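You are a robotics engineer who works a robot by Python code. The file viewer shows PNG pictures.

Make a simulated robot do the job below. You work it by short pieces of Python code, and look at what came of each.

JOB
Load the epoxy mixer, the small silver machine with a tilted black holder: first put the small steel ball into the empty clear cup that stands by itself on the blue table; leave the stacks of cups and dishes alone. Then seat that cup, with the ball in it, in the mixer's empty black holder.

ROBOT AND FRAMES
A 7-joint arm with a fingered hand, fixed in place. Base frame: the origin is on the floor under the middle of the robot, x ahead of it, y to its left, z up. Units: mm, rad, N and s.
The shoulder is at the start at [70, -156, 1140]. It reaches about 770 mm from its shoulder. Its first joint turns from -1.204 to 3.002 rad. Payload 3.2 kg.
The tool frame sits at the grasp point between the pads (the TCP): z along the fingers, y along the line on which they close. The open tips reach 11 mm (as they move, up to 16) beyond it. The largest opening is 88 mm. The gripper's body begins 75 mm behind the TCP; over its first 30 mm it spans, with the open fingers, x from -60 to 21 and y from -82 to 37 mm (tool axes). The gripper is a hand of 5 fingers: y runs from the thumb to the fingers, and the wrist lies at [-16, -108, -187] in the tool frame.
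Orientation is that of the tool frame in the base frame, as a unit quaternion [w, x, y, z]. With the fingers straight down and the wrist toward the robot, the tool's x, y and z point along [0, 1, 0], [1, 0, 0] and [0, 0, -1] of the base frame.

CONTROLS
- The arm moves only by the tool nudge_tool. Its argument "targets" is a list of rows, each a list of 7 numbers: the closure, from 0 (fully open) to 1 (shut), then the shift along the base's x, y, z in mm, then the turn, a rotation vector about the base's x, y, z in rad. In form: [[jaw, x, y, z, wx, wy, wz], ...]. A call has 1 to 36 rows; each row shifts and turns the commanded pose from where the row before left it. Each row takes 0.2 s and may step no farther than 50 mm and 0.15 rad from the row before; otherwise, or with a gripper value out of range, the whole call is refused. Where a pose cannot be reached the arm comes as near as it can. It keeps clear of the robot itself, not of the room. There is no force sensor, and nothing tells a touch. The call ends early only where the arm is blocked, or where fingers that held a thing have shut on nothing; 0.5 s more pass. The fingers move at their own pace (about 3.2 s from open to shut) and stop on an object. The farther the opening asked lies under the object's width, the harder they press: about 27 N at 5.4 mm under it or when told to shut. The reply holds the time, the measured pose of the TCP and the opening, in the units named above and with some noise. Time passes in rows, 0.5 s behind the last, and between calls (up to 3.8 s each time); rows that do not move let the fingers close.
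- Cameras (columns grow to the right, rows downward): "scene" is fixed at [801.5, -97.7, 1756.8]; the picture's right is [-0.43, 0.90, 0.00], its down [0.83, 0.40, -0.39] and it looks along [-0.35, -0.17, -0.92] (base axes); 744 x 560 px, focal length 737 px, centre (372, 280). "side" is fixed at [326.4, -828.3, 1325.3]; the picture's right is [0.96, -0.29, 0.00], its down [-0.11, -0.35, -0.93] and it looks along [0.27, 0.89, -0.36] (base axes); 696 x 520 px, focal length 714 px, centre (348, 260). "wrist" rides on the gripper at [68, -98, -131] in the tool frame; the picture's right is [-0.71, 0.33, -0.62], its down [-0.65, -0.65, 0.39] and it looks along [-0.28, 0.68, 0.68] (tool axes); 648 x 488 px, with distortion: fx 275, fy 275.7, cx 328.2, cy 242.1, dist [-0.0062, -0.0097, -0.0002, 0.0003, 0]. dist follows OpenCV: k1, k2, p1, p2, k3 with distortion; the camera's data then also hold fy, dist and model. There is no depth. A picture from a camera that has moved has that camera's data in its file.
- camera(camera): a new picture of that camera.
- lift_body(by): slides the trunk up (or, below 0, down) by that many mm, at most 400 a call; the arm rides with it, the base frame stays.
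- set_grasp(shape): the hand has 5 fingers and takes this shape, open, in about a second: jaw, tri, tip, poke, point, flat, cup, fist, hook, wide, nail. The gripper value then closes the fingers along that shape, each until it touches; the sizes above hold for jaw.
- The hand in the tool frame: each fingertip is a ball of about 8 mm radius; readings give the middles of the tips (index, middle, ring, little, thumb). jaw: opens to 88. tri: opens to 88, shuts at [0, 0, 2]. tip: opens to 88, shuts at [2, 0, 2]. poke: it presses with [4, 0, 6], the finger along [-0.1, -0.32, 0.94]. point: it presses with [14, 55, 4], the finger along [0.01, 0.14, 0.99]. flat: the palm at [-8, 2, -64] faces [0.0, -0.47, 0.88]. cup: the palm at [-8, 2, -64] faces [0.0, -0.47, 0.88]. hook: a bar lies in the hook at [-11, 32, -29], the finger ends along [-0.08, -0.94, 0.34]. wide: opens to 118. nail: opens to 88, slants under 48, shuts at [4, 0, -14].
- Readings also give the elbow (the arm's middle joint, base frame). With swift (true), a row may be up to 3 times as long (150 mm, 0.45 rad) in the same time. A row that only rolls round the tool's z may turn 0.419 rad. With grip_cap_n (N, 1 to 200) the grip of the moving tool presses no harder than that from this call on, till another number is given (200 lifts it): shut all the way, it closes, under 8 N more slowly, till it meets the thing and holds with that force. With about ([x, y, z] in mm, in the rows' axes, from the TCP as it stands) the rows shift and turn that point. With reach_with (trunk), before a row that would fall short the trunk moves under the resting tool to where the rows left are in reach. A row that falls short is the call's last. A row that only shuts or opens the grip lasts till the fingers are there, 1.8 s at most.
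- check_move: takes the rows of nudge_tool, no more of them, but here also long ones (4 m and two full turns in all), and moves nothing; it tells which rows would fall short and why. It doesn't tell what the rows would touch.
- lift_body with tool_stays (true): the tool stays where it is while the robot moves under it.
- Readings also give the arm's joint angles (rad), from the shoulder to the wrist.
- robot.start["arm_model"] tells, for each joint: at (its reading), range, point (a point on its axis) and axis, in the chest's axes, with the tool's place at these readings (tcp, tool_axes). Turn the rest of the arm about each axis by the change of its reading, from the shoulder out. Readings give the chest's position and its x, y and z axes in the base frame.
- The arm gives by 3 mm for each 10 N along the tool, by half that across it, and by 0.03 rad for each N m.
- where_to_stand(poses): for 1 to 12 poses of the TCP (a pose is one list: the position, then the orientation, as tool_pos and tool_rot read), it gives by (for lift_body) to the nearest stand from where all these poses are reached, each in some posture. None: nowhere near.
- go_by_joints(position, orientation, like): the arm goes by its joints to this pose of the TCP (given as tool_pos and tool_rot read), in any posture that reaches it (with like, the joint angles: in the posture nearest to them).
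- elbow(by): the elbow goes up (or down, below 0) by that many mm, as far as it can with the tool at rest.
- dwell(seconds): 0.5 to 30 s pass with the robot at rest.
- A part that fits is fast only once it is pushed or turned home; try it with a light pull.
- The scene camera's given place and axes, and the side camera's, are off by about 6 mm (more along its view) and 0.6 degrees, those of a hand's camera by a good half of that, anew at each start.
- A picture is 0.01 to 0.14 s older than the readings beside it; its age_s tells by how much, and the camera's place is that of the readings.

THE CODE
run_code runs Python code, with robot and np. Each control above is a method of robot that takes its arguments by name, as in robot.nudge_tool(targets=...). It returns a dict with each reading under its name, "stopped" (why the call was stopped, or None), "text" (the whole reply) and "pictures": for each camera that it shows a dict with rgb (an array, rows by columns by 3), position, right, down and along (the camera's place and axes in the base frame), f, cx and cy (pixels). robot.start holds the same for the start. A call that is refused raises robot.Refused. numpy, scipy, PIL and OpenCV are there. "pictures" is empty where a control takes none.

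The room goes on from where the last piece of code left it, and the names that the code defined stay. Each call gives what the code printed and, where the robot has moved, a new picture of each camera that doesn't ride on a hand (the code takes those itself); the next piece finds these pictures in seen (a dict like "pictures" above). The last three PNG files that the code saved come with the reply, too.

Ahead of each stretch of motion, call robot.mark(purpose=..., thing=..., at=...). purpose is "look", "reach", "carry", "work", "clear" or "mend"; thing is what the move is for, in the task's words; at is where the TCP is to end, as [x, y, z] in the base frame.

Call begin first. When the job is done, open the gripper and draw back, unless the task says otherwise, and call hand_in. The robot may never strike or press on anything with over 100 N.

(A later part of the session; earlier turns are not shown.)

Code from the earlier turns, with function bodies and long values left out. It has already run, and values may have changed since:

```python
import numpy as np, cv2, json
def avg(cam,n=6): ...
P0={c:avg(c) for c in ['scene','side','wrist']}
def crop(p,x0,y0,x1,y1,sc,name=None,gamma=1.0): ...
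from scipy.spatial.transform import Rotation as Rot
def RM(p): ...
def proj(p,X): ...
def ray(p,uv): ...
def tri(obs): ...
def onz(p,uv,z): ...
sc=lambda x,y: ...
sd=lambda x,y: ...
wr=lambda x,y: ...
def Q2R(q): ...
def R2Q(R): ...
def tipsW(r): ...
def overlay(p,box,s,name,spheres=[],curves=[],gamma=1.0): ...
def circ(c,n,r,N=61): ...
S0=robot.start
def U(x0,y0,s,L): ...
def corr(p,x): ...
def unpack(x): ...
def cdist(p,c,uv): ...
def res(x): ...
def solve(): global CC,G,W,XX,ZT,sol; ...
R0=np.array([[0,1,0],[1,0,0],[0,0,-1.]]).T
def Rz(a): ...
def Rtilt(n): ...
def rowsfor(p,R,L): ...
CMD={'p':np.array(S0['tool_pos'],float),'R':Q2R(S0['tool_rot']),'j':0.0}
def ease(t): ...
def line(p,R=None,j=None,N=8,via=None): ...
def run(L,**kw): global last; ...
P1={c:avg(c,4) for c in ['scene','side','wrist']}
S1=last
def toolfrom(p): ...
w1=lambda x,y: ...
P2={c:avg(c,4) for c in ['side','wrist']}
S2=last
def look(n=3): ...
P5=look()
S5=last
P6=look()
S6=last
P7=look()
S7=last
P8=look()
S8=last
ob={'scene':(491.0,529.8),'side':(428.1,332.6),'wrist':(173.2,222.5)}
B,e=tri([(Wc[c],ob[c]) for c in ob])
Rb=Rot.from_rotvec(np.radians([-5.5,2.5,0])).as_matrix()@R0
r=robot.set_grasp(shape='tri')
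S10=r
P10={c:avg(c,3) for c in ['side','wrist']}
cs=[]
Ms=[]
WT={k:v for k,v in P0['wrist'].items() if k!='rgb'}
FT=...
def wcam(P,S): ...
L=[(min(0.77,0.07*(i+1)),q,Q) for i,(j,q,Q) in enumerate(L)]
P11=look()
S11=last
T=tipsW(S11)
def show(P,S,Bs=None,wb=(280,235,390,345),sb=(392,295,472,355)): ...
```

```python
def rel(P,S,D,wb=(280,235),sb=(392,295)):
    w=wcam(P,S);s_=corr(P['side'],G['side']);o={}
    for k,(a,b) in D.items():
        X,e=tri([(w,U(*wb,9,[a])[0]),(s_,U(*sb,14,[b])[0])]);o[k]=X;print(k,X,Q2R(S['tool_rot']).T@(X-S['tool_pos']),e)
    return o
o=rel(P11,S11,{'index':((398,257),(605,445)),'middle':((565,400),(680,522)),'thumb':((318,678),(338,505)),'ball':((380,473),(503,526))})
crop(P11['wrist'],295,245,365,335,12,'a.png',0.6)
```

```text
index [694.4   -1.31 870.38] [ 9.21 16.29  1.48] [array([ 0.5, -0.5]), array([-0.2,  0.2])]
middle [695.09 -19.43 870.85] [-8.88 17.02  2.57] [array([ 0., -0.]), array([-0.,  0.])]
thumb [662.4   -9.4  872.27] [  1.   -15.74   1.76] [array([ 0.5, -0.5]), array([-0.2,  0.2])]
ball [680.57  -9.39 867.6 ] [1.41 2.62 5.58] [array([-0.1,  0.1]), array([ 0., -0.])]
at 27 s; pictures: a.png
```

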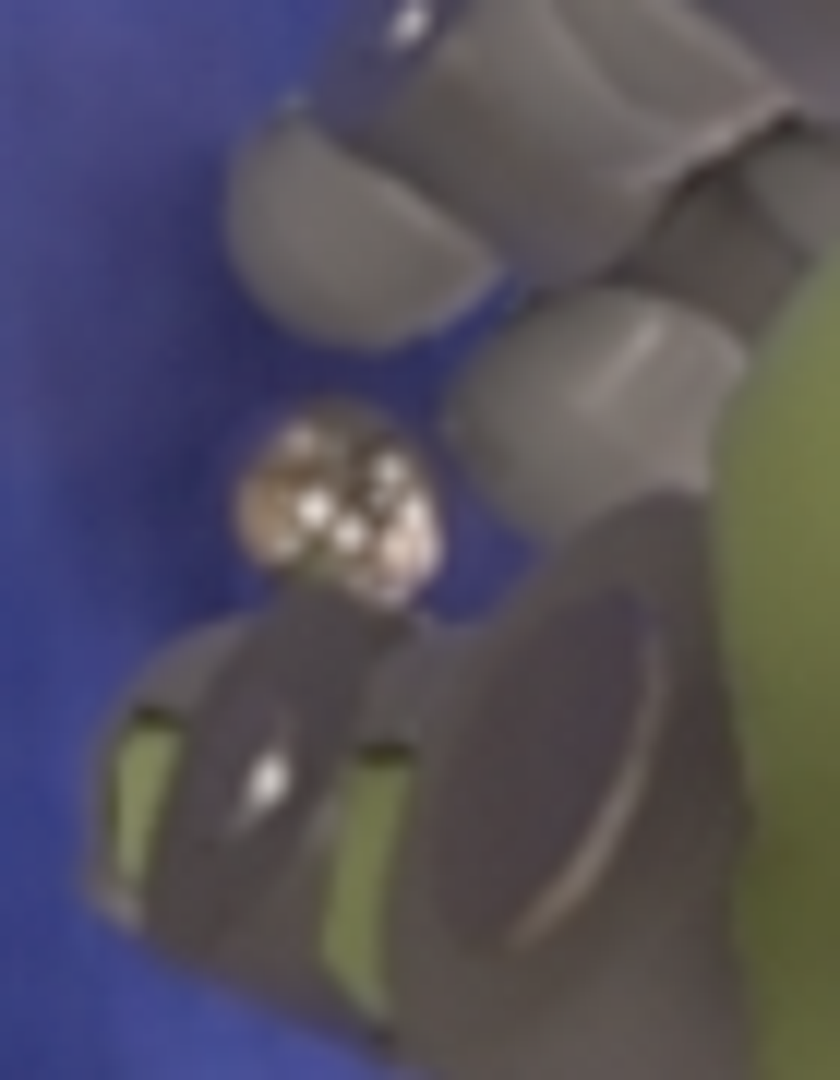

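```python
p=CMD['p']+[0,0.4,-2.1]
run([(0.77,p,Rb),(0.926,p,Rb),(0.926,p,Rb)],grip_cap_n=1)
P12=look();S12=last
T=tipsW(S12);print(T,toolfrom(P12['wrist'])[0])
show(P12,S12,None)
```

```text
time: 28.7
tool_pos: [679.5, -10.4, 872.0]
tool_rot: [0.015, 0.707, 0.706, -0.047]
finger_gap: 14.4
shape: tri
fingertips: [[8.4, 13.9, 2.3], [-8.3, 13.1, 3.2], [-27.4, -4.6, -47.8], [-41.9, -7.0, -54.2], [-0.2, -11.0, 2.5]]
joint angles: [1.775, -0.063, 0.579, 0.742, -1.141, -0.698, 0.777]
elbow: [315.4, -125.3, 1167.9]
joints allow a turn about the tool's z of: [0.349, -0.524]
trunk travel left (down, up): [-766.0, 74.0]
chest position: [0.8, -0.7, 1139.2]
chest axes: [[1.0, 0.0, -0.0012], [0.0, 1.0, 0.0006], [0.0012, -0.0006, 1.0]]
err [0.9 0.5 1.3] [ 8.27  1.55 -1.67]
[[693.28  -2.28 868.35]
 [692.45 -18.99 868.95]
 [677.08 -33.5  922.17]
 [674.98 -47.37 929.92]
 [668.4  -10.78 870.03]] [680.61 -10.27 872.43]
at 29 s; pictures: scene, side, a.png, b.png
```

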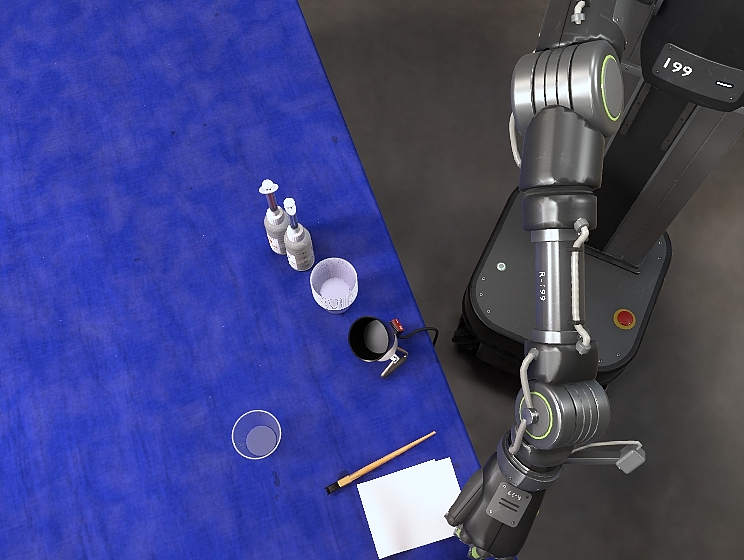

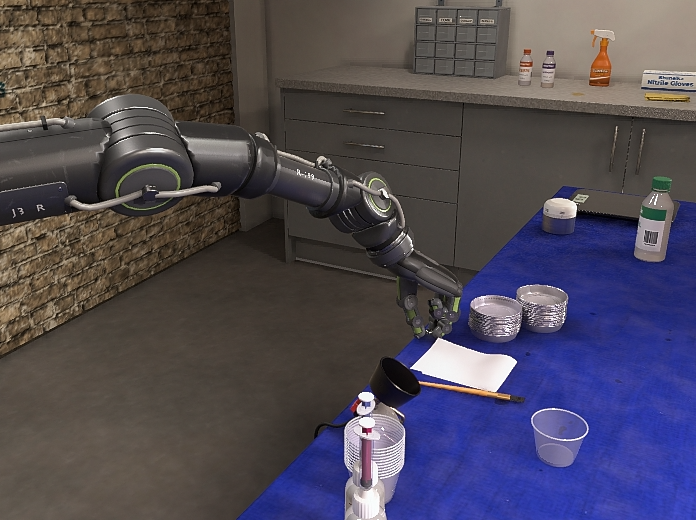

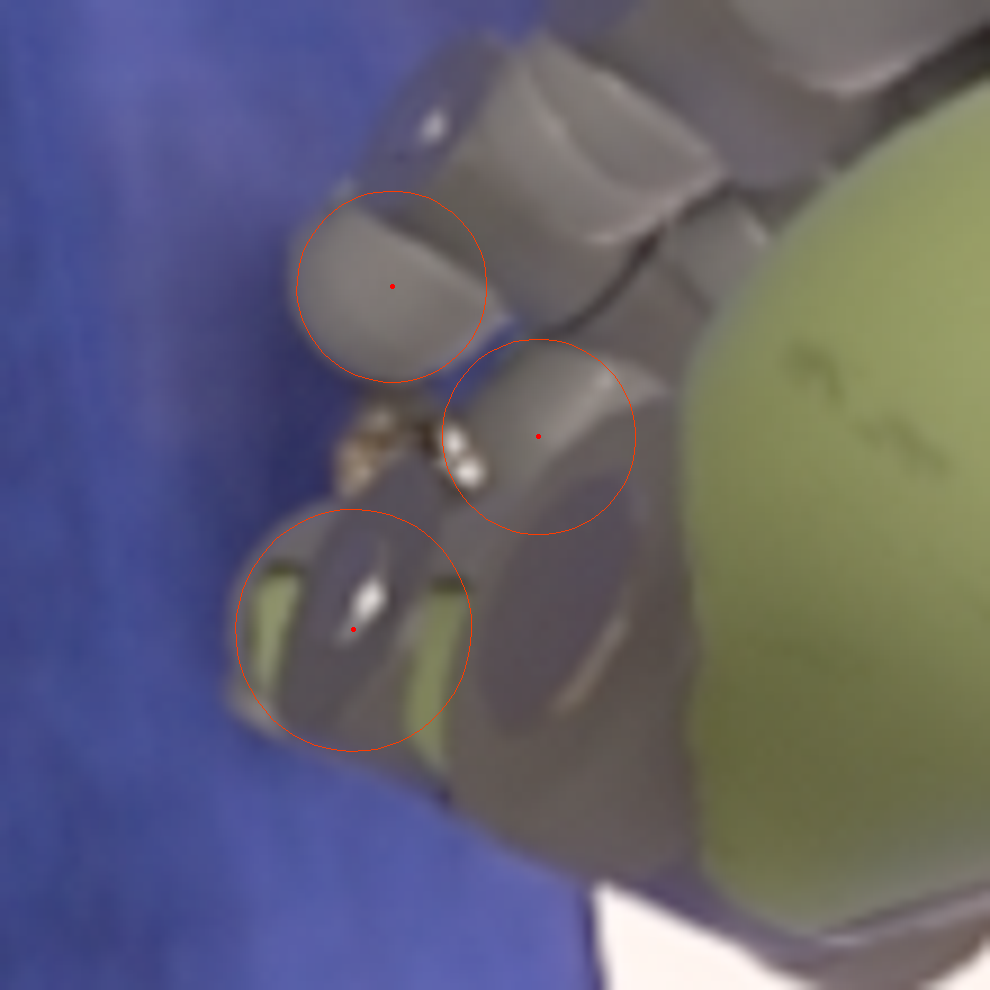

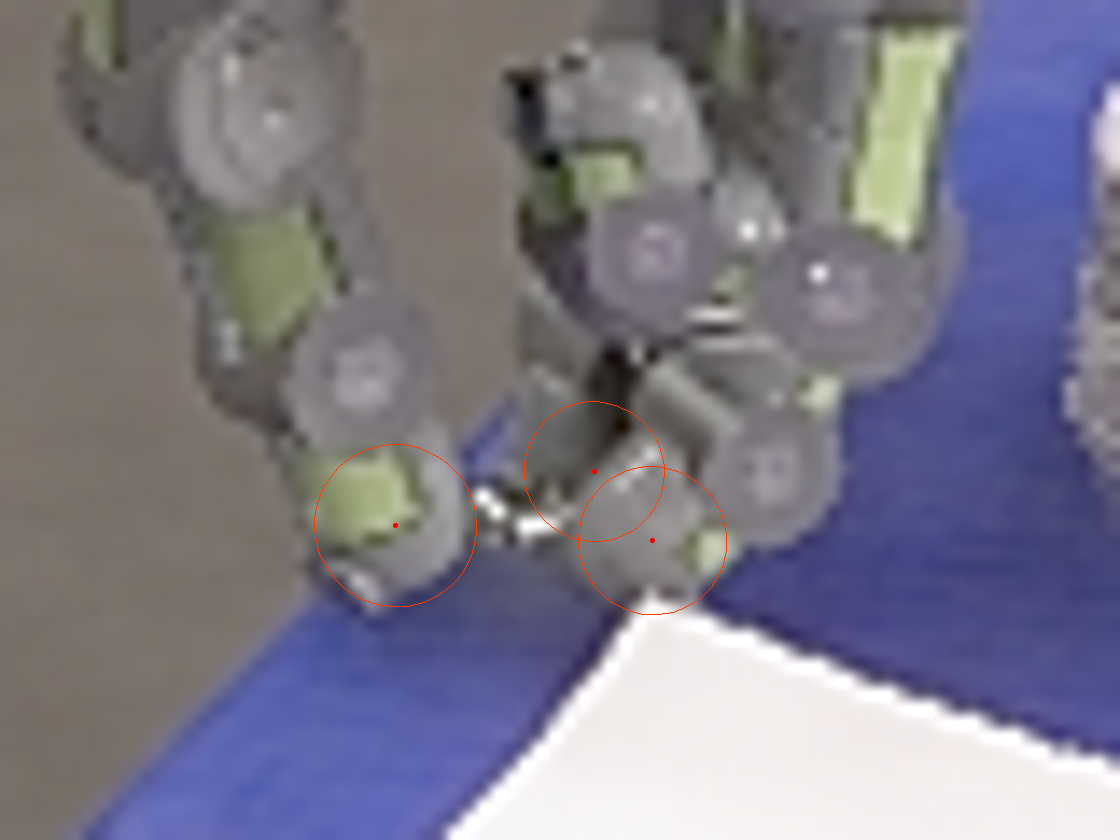

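```python
o=rel(P12,S12,{'index':((385,288),(583,455)),'middle':((535,440),(645,532)),'thumb':((347,612),(386,510)),'ball':((405,470),(515,527))})
robot.mark(purpose='carry',thing='small steel ball',at=[706,-296,900])
p=CMD['p']
run([(0.926,p+np.array(d),Rb) for d in [(0,0,0),(0,0,1),(0,0,3),(1,-1,6.5),(3,-3,10)]])
P13=look();S13=last
T=tipsW(S13);print(T,toolfrom(P13['wrist'])[0])
show(P13,S13,None)
```

```text
index [692.13  -1.27 869.62] [ 9.3  12.7   0.99] [array([ 0.4, -0.4]), array([-0.2,  0.2])]
middle [691.67 -18.45 869.61] [-7.82 12.29  2.53] [array([ 0.2, -0.2]), array([-0.1,  0.1])]
thumb [668.18  -9.03 871.06] [  1.45 -11.27   1.33] [array([-0.2,  0.2]), array([ 0.1, -0.1])]
ball [681.86 -10.11 867.93] [0.64 2.54 3.92] [array([-0.5,  0.5]), array([ 0.2, -0.2])]
time: 30.3
tool_pos: [682.4, -13.3, 881.8]
tool_rot: [0.015, 0.707, 0.706, -0.047]
finger_gap: 8.7
shape: tri
fingertips: [[8.7, 14.8, 2.5], [-8.4, 10.7, 2.6], [-27.8, -3.8, -47.4], [-41.7, -6.9, -52.5], [-0.1, -11.9, 2.2]]
joint angles: [1.785, -0.056, 0.59, 0.731, -1.127, -0.714, 0.747]
elbow: [318.8, -125.0, 1170.0]
joints allow a turn about the tool's z of: [0.349, -0.524]
trunk travel left (down, up): [-766.0, 74.0]
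chest position: [1.0, -0.6, 1139.2]
chest axes: [[1.0, 0.0, -0.0014], [0.0, 1.0, 0.0005], [0.0014, -0.0005, 1.0]]
stopped in row 5: the held thing left the tool; the commanded pose is now the measured one
err [0.8 0.6 1.1] [ 8.27  1.55 -1.67]
[[697.07  -4.9  877.88]
 [692.98 -21.93 879.47]
 [680.76 -36.83 931.58]
 [677.91 -50.22 938.01]
 [670.41 -13.55 880.16]] [683.31 -12.27 880.72]
at 30 s; pictures: scene, side, a.png, b.png
```

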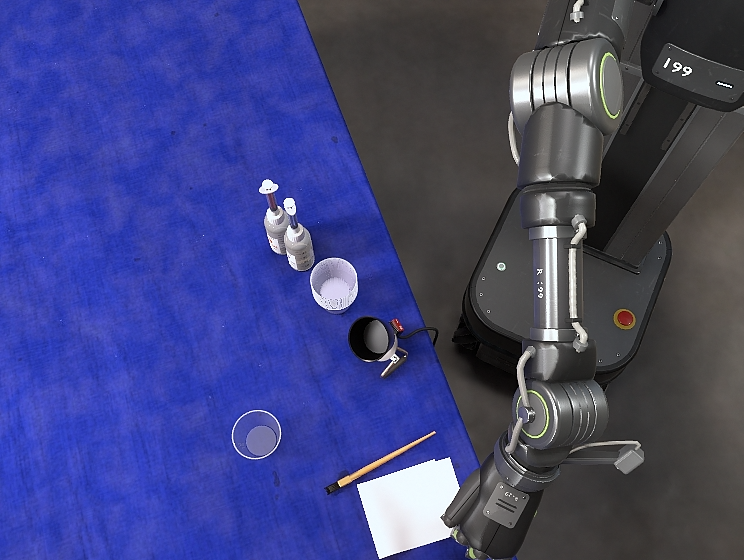

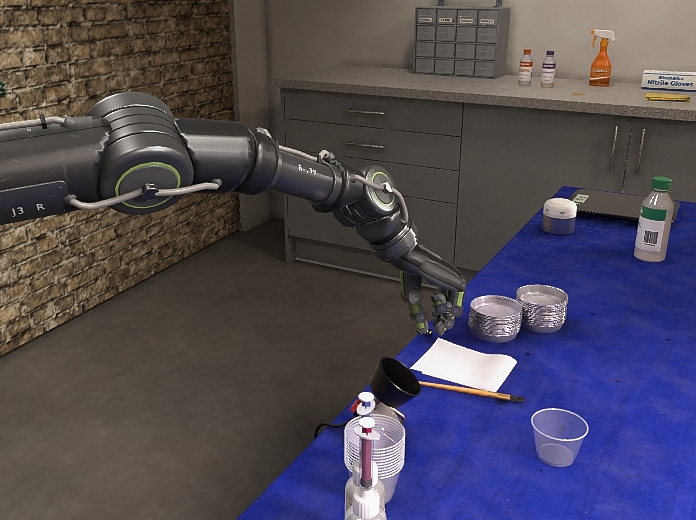

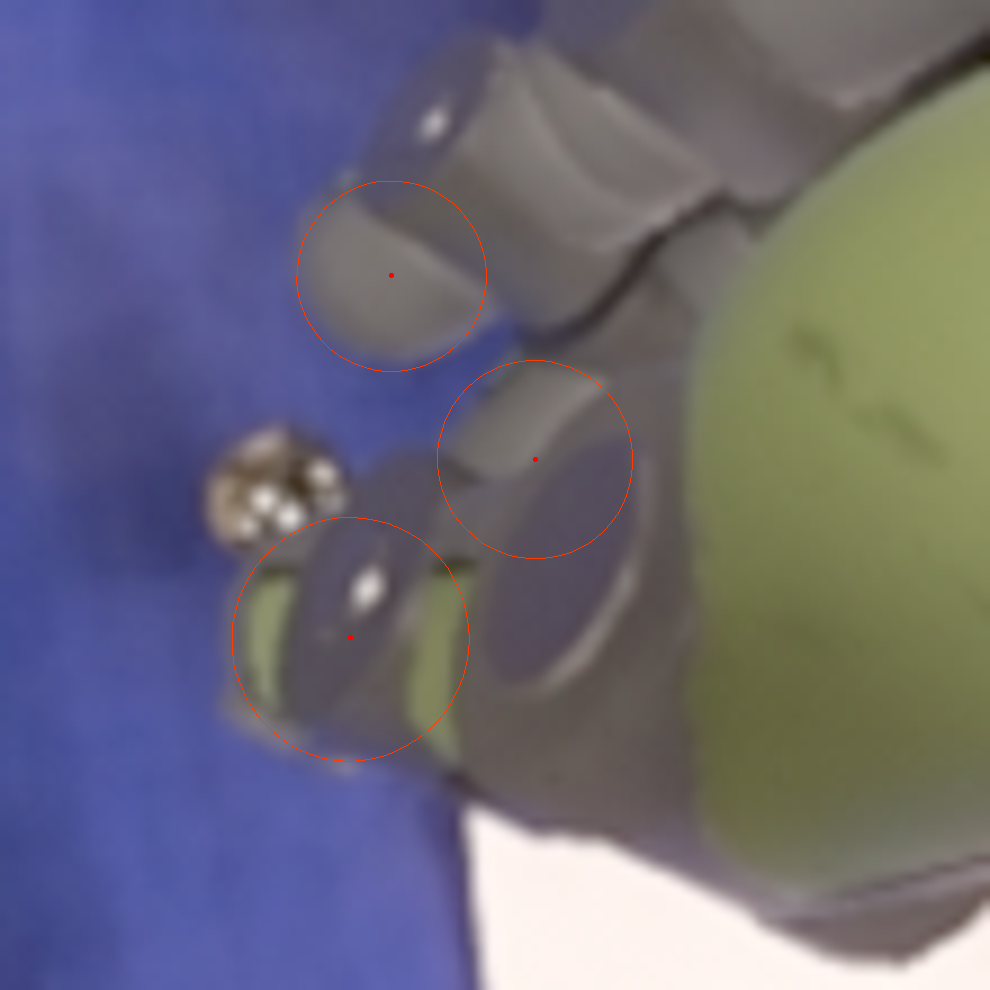

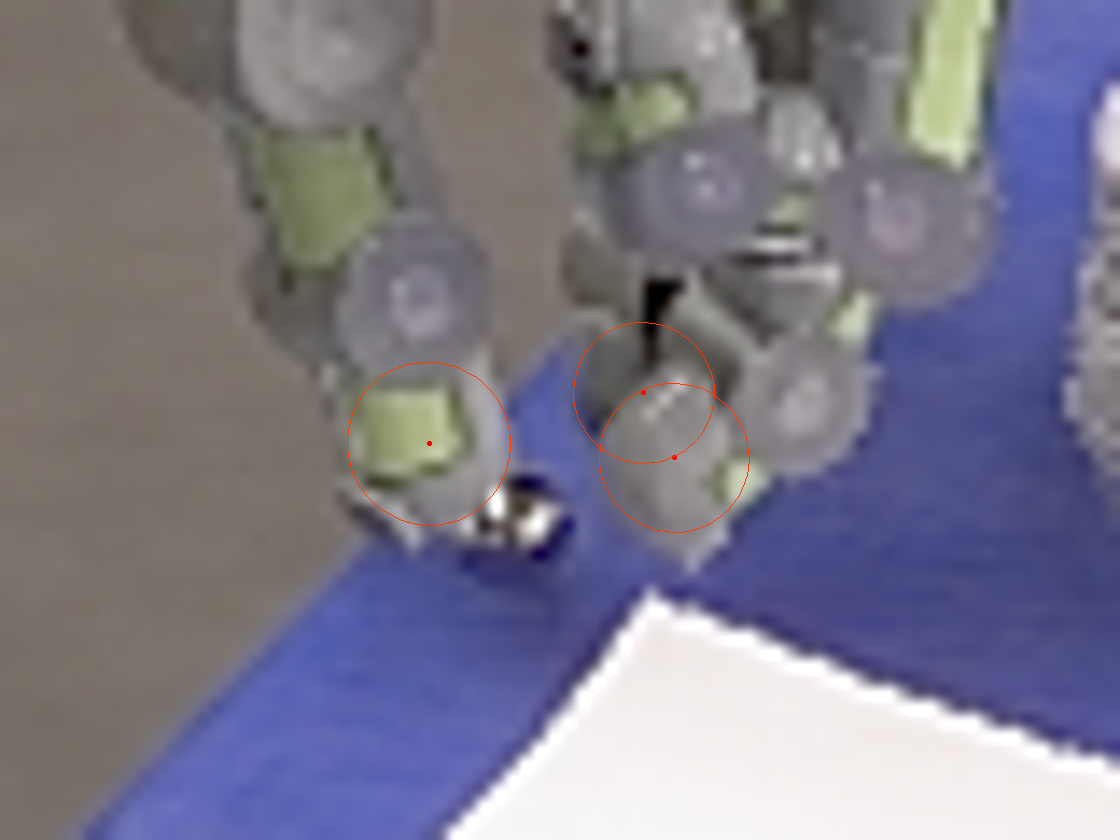

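```python
o=rel(P13,S13,{'index':((390,272),(635,385)),'middle':((535,455),(677,472)),'thumb':((345,608),(429,441)),'ball':((268,505),(512,528))})
robot.mark(purpose='mend',thing='small steel ball',at=[679.5,-10,872.5])
CMD['p']=np.array(S13['tool_pos'],float)
d=o['ball']-np.array([681.6,-9.9,867.7]);d[2]=0;print(d)
tg=np.array([679.5,-10.3,872.9])+d
p=CMD['p']
L=[(0.8,p+[0,0.1,-0.1],Rb),(0.8,p+(tg-p)*[0.4,0.4,0.03],Rb),(0.8,p+(tg-p)*[0.8,0.8,0.15],Rb),(0.8,p+(tg-p)*[1,1,0.5],Rb),(0.8,p+(tg-p)*[1,1,0.85],Rb),(0.8,tg,Rb)]
run(L)
P14=look();S14=last
T=tipsW(S14);print(T,toolfrom(P14['wrist'])[0])
show(P14,S14,None)
```

```text
index [696.47  -4.2  878.6 ] [ 9.34 14.17  1.75] [array([-0.1,  0.1]), array([ 0.1, -0.1])]
middle [693.53 -22.31 878.35] [-8.68 11.31  3.72] [array([-0.5,  0.5]), array([ 0.3, -0.2])]
thumb [671.43 -12.1  879.91] [  1.37 -10.88   2.27] [array([-0.6,  0.6]), array([ 0.3, -0.2])]
ball [681.54  -9.83 867.6 ] [ 4.7  -0.23 13.87] [array([-0.3,  0.3]), array([ 0.2, -0.1])]
[-0.06  0.07  0.  ]
time: 32.5
tool_pos: [678.1, -11.6, 873.2]
tool_rot: [0.015, 0.707, 0.706, -0.047]
finger_gap: 17.6
shape: tri
fingertips: [[9.3, 16.1, 1.6], [-8.6, 15.8, 3.1], [-27.8, -3.8, -47.4], [-41.7, -6.9, -52.5], [0.1, -17.2, 1.9]]
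joint angles: [1.782, -0.065, 0.572, 0.749, -1.136, -0.696, 0.778]
elbow: [316.9, -126.1, 1169.3]
joints allow a turn about the tool's z of: [0.349, -0.524]
trunk travel left (down, up): [-766.0, 74.0]
chest position: [0.9, -0.6, 1139.2]
chest axes: [[1.0, 0.0, -0.0013], [0.0, 1.0, 0.0005], [0.0013, -0.0005, 1.0]]
err [-1.34 -1.37  0.3 ] [ 8.27  1.55 -1.67]
[[694.11  -2.53 870.07]
 [693.75 -20.49 870.16]
 [676.46 -35.13 922.98]
 [673.61 -48.52 929.41]
 [660.83 -11.61 872.08]] [680.27 -10.33 872.48]
at 33 s; pictures: scene, side, a.png, b.png
```

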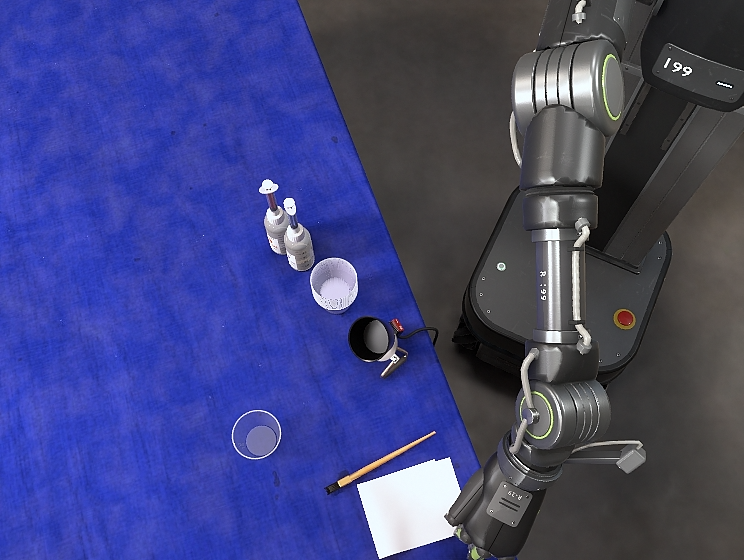

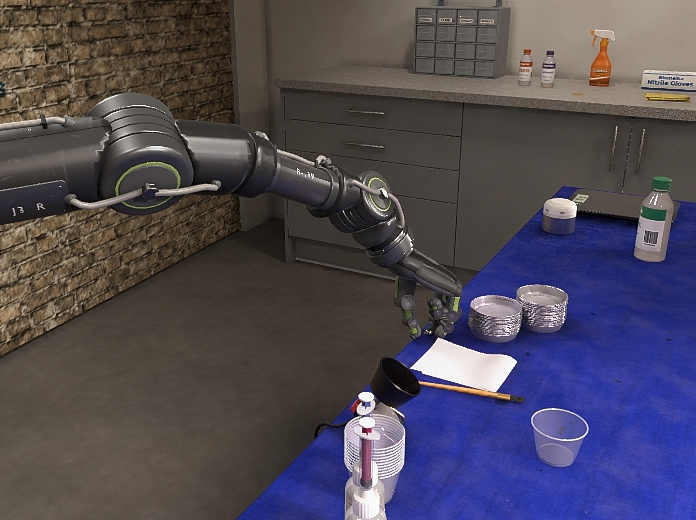

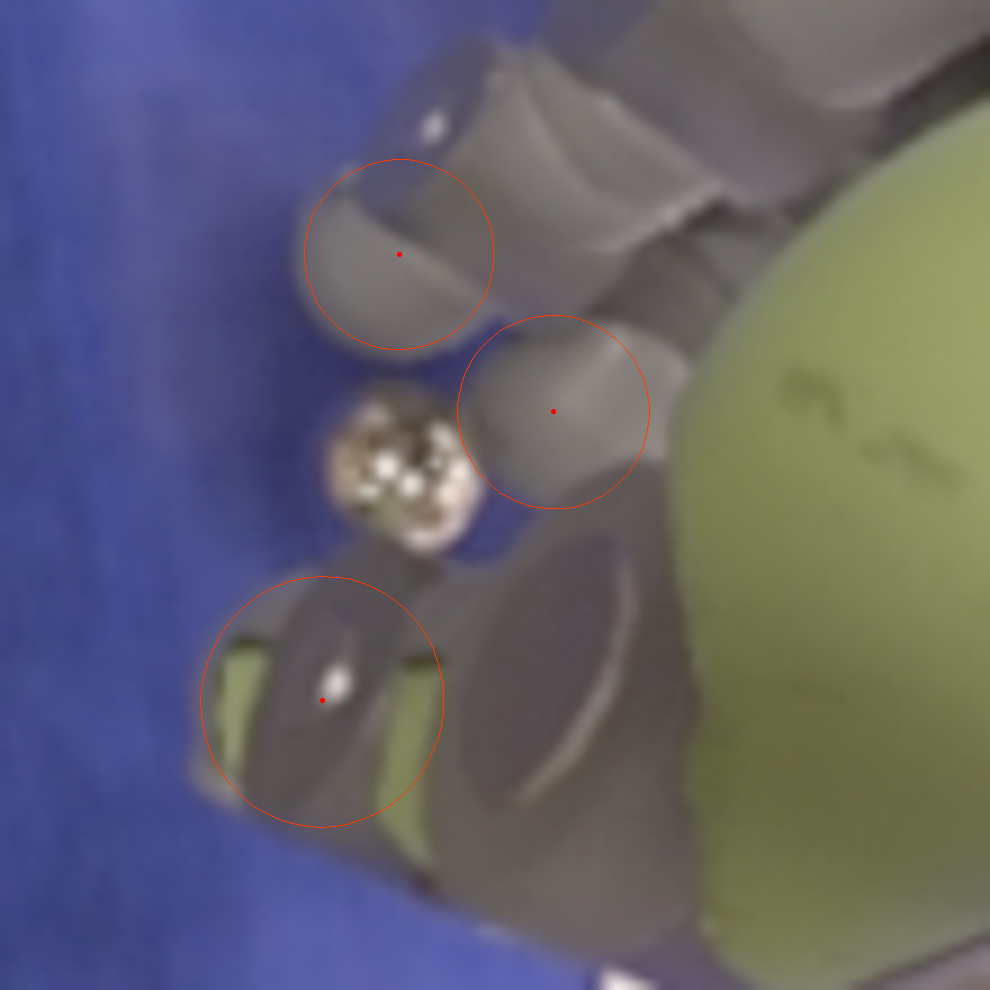

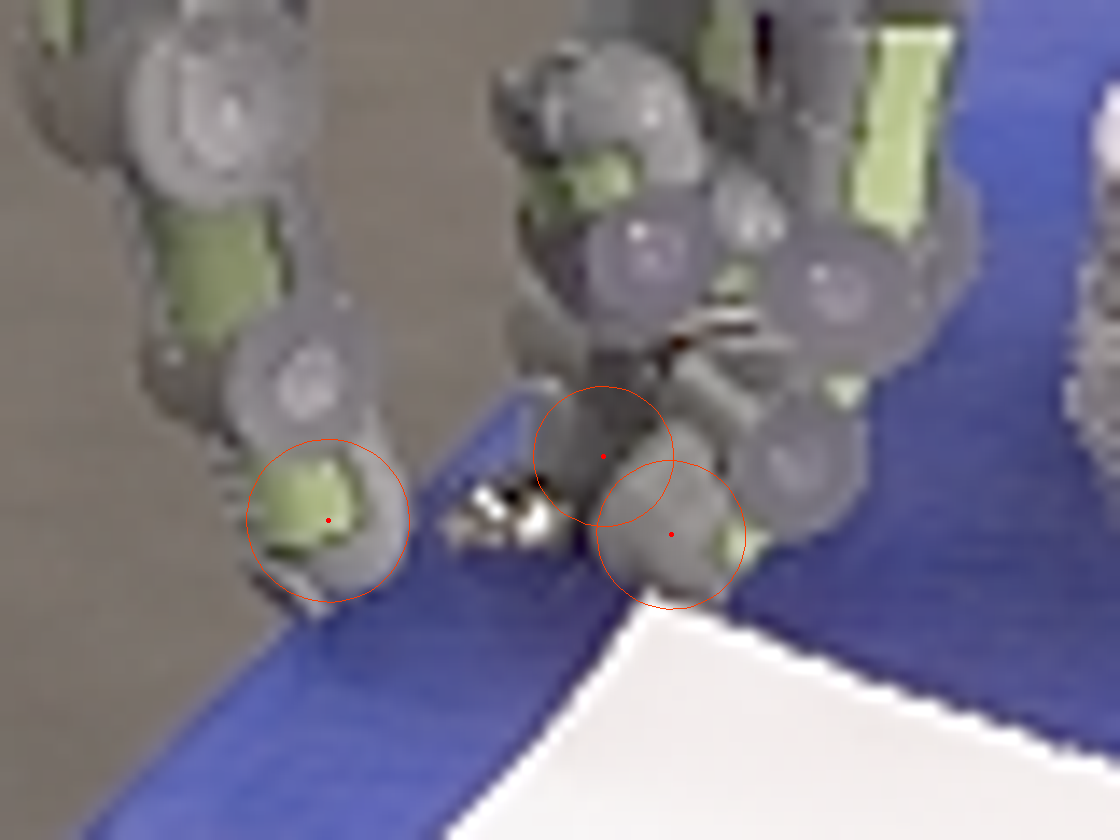

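```python
o=rel(P14,S14,{'index':((392,272),(592,450)),'middle':((555,415),(668,527)),'thumb':((315,688),(331,513)),'ball':((398,468),(511,527))})
p=CMD['p']+[0.7,0.3,0.2]
run([(0.96,p,Rb),(0.96,p,Rb),(0.96,p,Rb),(0.96,p,Rb),(0.96,p,Rb),(0.96,p,Rb)],grip_cap_n=2)
P15=look();S15=last
T=tipsW(S15);print(T,toolfrom(P15['wrist'])[0])
show(P15,S15,None)
```

```text
index [692.49  -2.48 870.67] [ 9.29 14.45  1.07] [array([ 0.5, -0.5]), array([-0.2,  0.2])]
middle [693.27 -20.35 870.89] [-8.52 15.29  2.38] [array([ 0.2, -0.2]), array([-0.1,  0.1])]
thumb [661.3  -10.66 872.25] [  1.03 -16.74   1.62] [array([ 0.3, -0.3]), array([-0.1,  0.1])]
ball [680.84 -11.16 868.48] [0.85 2.95 4.54] [array([-0.3,  0.3]), array([ 0.2, -0.1])]
time: 34.3
tool_pos: [679.2, -9.4, 872.7]
tool_rot: [0.015, 0.707, 0.706, -0.047]
finger_gap: 6.0
shape: tri
fingertips: [[8.6, 7.3, 1.3], [-8.7, 9.9, 2.7], [-28.0, -3.4, -49.8], [-42.2, -6.9, -55.0], [-0.4, -12.3, 1.8]]
joint angles: [1.777, -0.066, 0.574, 0.742, -1.134, -0.698, 0.775]
elbow: [315.4, -123.4, 1167.1]
joints allow a turn about the tool's z of: [0.349, -0.524]
trunk travel left (down, up): [-766.0, 74.0]
chest position: [0.7, -0.6, 1139.2]
chest axes: [[1.0, 0.0, -0.0012], [0.0, 1.0, 0.0005], [0.0012, -0.0005, 1.0]]
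err [-0.94  0.53 -0.4 ] [ 8.27  1.55 -1.67]
[[686.43  -0.97 870.32]
 [688.97 -18.34 870.33]
 [678.07 -32.92 924.86]
 [674.82 -46.6  931.44]
 [666.83  -9.91 871.5 ]] [680.5   -9.76 872.16]
at 34 s; pictures: scene, side, a.png, b.png
```

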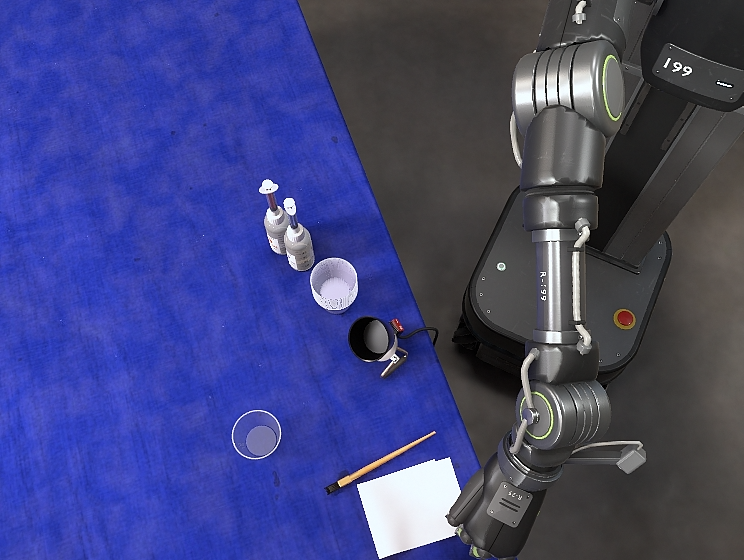

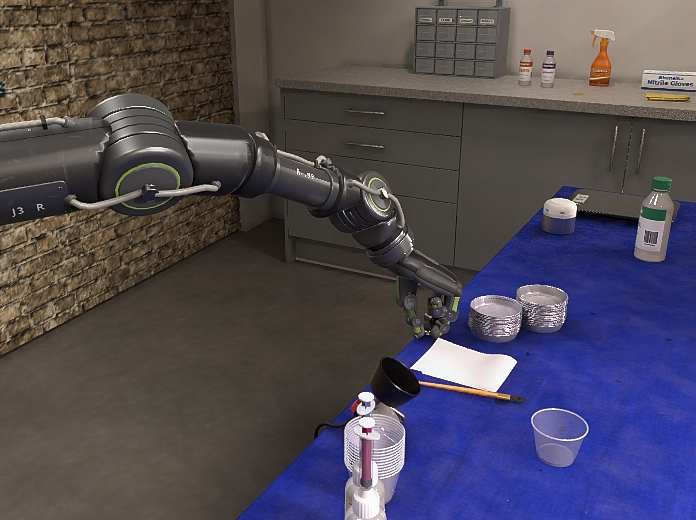

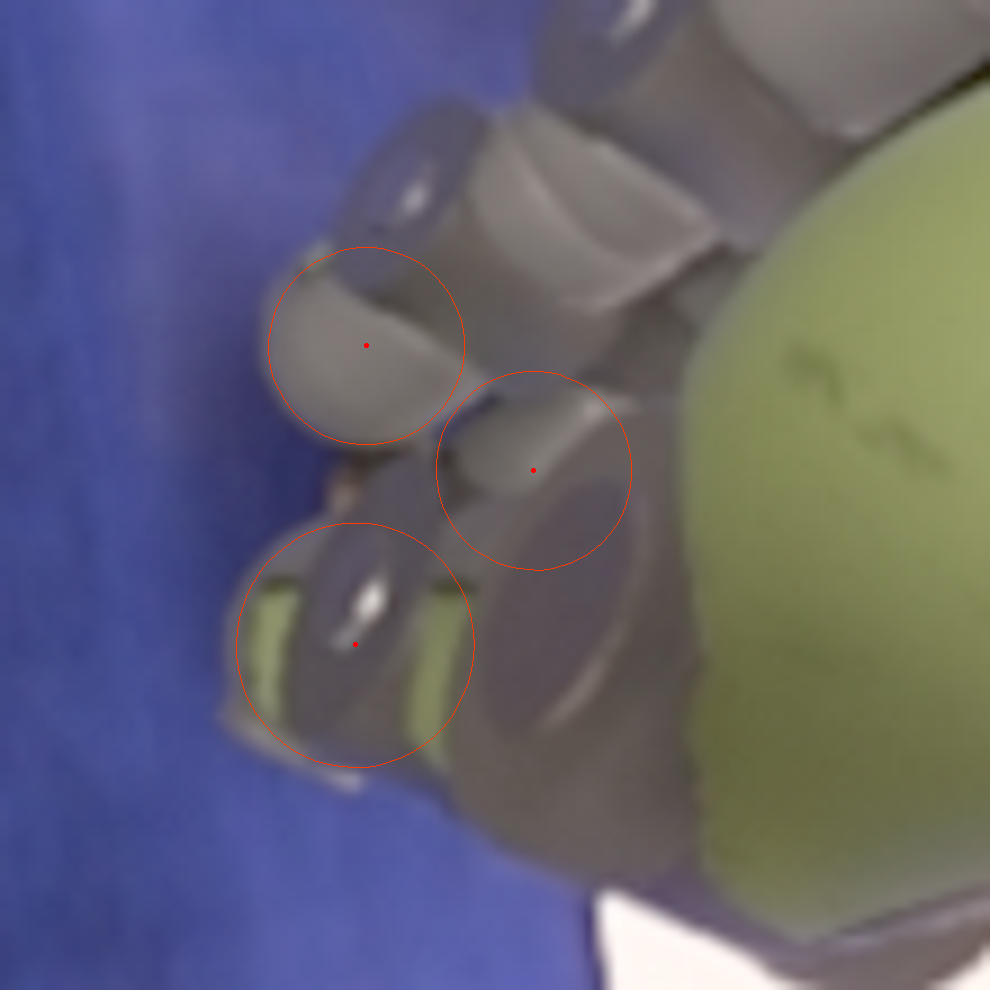

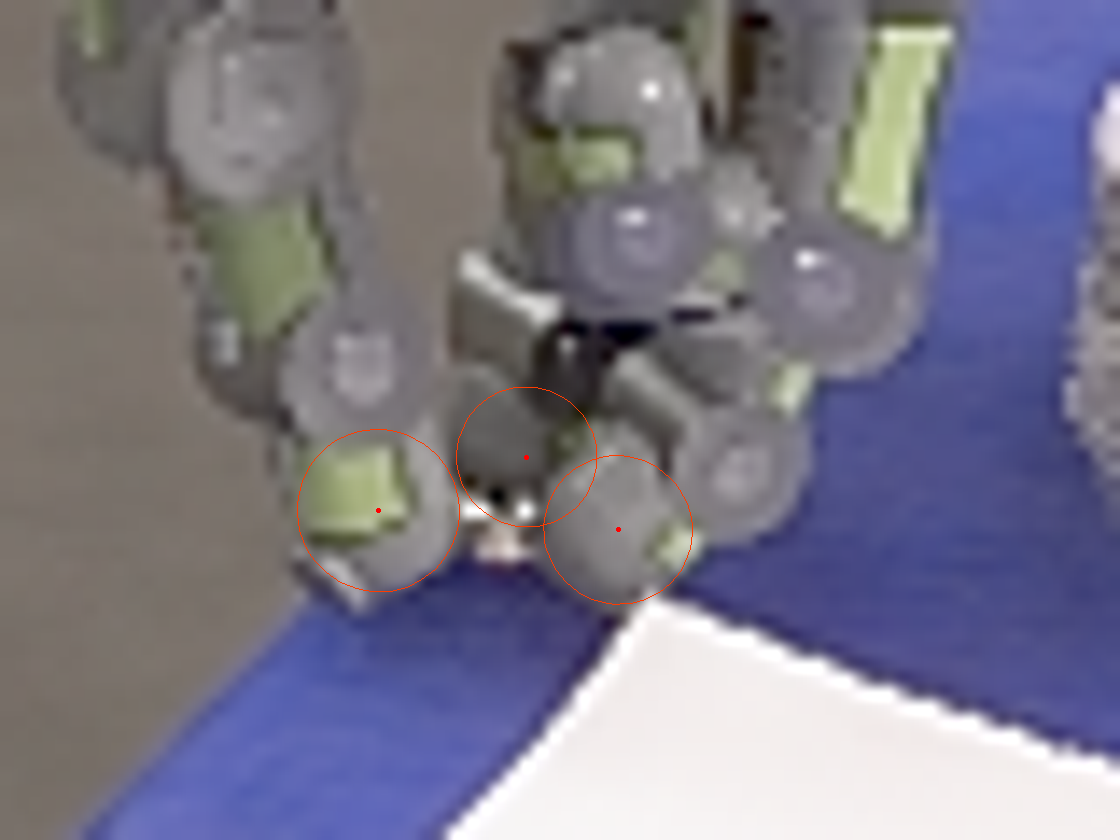

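```python
robot.mark(purpose='carry',thing='small steel ball',at=[706,-296,900])
p=CMD['p']
run([(0.96,p+np.array(d),Rb) for d in [(0.5,-0.5,2),(1.5,-1.5,6),(3,-3,10)]])
P16=look();S16=last
T=tipsW(S16);print(T,toolfrom(P16['wrist'])[0])
show(P16,S16,None)
```

```text
time: 35.4
tool_pos: [682.0, -12.1, 883.1]
tool_rot: [0.015, 0.707, 0.706, -0.047]
finger_gap: 6.0
shape: tri
fingertips: [[8.6, 7.3, 1.3], [-8.7, 9.9, 2.7], [-28.0, -3.4, -49.8], [-42.2, -6.9, -55.0], [-0.4, -12.3, 1.8]]
joint angles: [1.789, -0.059, 0.586, 0.731, -1.121, -0.714, 0.747]
elbow: [316.8, -126.4, 1173.1]
joints allow a turn about the tool's z of: [0.349, -0.524]
trunk travel left (down, up): [-766.0, 74.0]
chest position: [0.9, -0.6, 1139.2]
chest axes: [[1.0, 0.0, -0.0013], [0.0, 1.0, 0.0006], [0.0013, -0.0006, 1.0]]
err [-1.14  0.83  0.  ] [ 8.27  1.55 -1.67]
[[689.23  -3.67 880.72]
 [691.77 -21.04 880.73]
 [680.87 -35.62 935.26]
 [677.62 -49.3  941.84]
 [669.63 -12.61 881.9 ]] [683.52 -12.41 882.7 ]
at 35 s; pictures: scene, side, a.png, b.png
```

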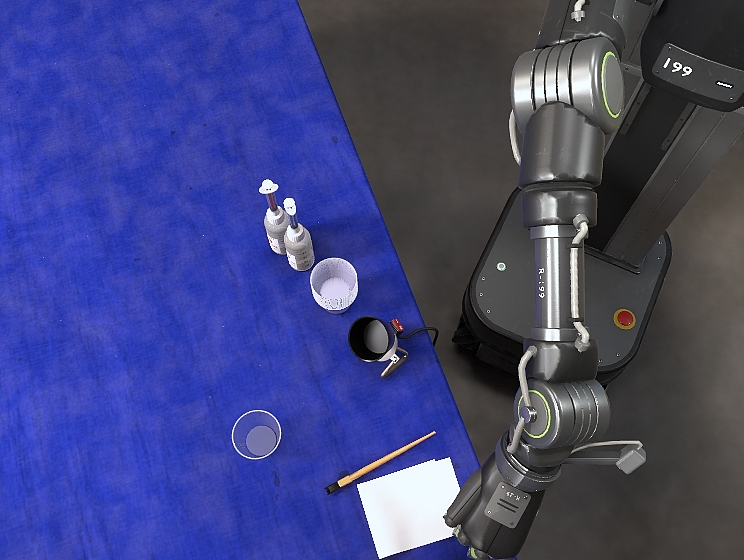

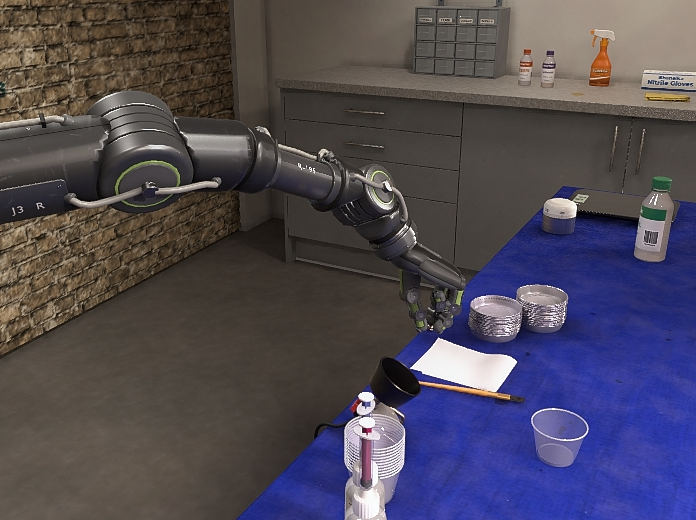

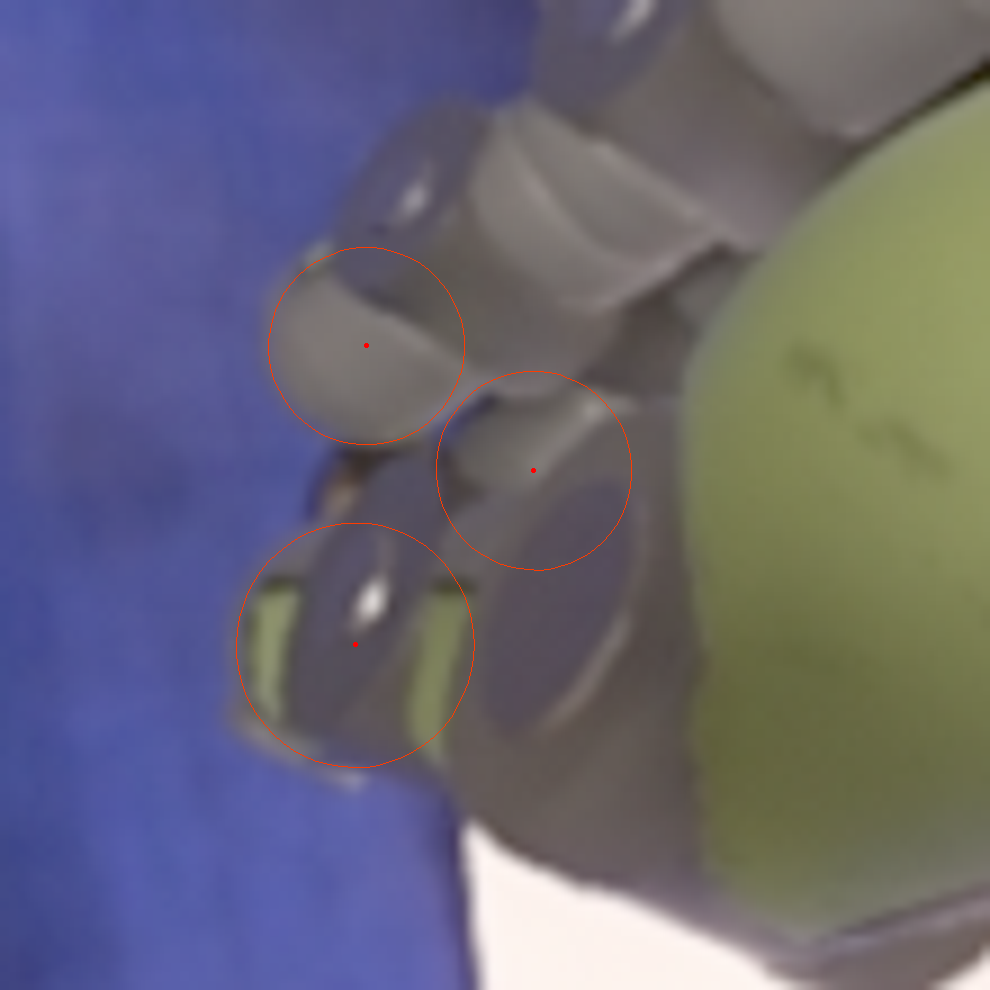

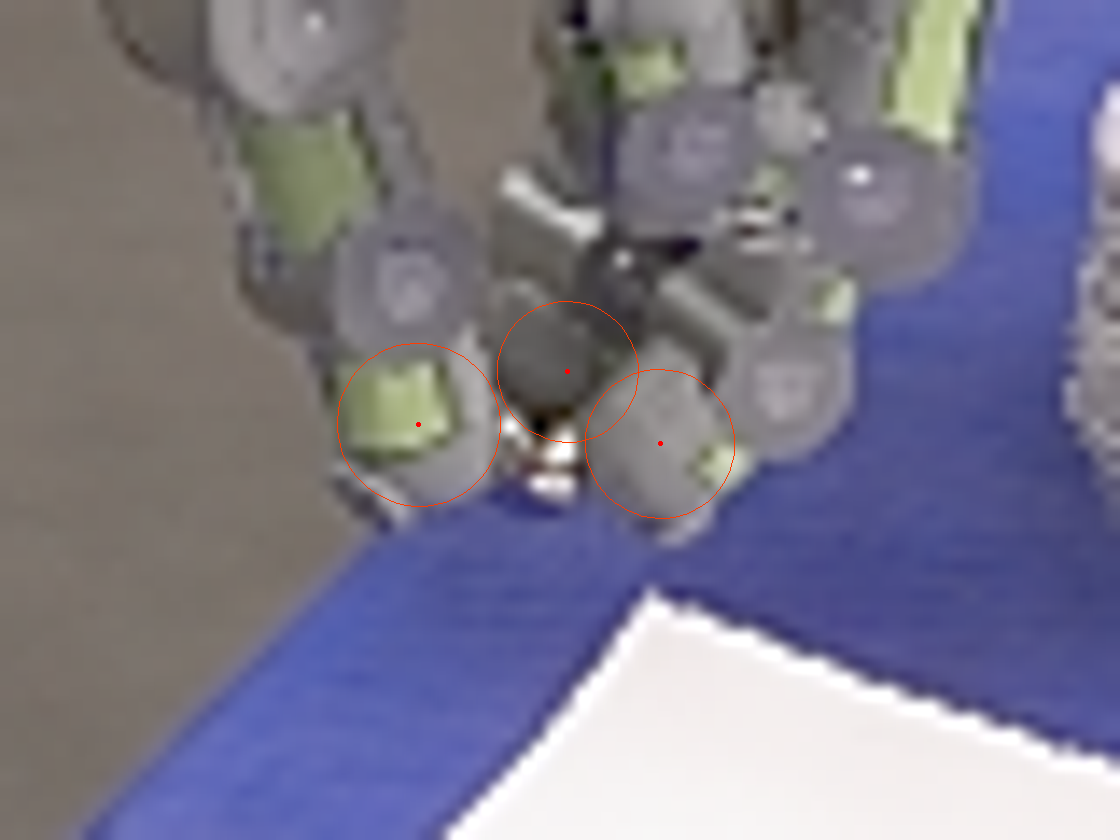

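```python
Rc=Rz(-15)@Rot.from_rotvec(np.radians([-4,0,0])).as_matrix()@R0
C=CC['crim'][0].copy()
tg=np.r_[C[:2]-1.5*Rc[:2,1]+[0.8,-0.5],906]
L=line(tg,Rc,0.96,N=15,via=[[690,-90,925],[tg[0],tg[1],952]])
rows=rowsfor(CMD['p'],CMD['R'],L);print(max(np.linalg.norm(r_[1:4]) for r_ in rows));ck=robot.check_move(targets=rows)['text'];print(ck)
if 'every row is in reach' in ck:
    robot.mark(purpose='carry',thing='small steel ball',at=[float(v) for v in tg])
    run(L)
    P17=look();S17=last
    T=tipsW(S17);sp=[(T[0],7),(T[1],7.3),(T[4],8)];print(T)
    overlay(wcam(P17,S17),(230,215,400,385),6,'a.png',sp,[circ(*CC['crim']),circ(*CC['cfloor'])],gamma=0.6)
    overlay(corr(P17['side'],G['side']),(505,370,615,475),9,'b.png',sp,gamma=0.6)
```

```text
39.385632277230705
every row is in reach
fingertips at the last pose, as now bent (base frame): [[716.0, -290.0, 903.0], [714.0, -308.0, 902.0], [696.0, -319.0, 956.0], [690.0, -332.0, 962.0], [695.0, -293.0, 903.0]]
time: 38.8
tool_pos: [708.1, -295.8, 905.2]
tool_rot: [0.02, 0.792, 0.609, -0.025]
finger_gap: 2.7
shape: tri
fingertips: [[8.6, 7.3, 1.3], [-8.6, 9.0, 3.1], [-28.2, -4.1, -49.4], [-42.1, -6.6, -54.5], [-0.6, -12.4, 3.1]]
joint angles: [1.758, 0.407, 0.593, 0.592, -0.988, -0.67, 0.372]
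elbow: [307.5, -241.9, 1160.0]
joints allow a turn about the tool's z of: [0.349, -0.175]
trunk travel left (down, up): [-766.0, 74.0]
chest position: [1.6, -0.8, 1138.0]
chest axes: [[1.0, 0.0, -0.0013], [0.0, 1.0, 0.0014], [0.0013, -0.0014, 1.0]]
err [ 1.08 -0.04 -0.8 ] [ 5.24 -2.67  2.07]
[[ 717.34 -289.46  903.36]
 [ 714.55 -306.6   902.67]
 [ 697.66 -318.87  956.3 ]
 [ 691.76 -331.32  962.28]
 [ 695.91 -293.39  902.13]]
at 39 s; pictures: scene, side, a.png, b.png
```

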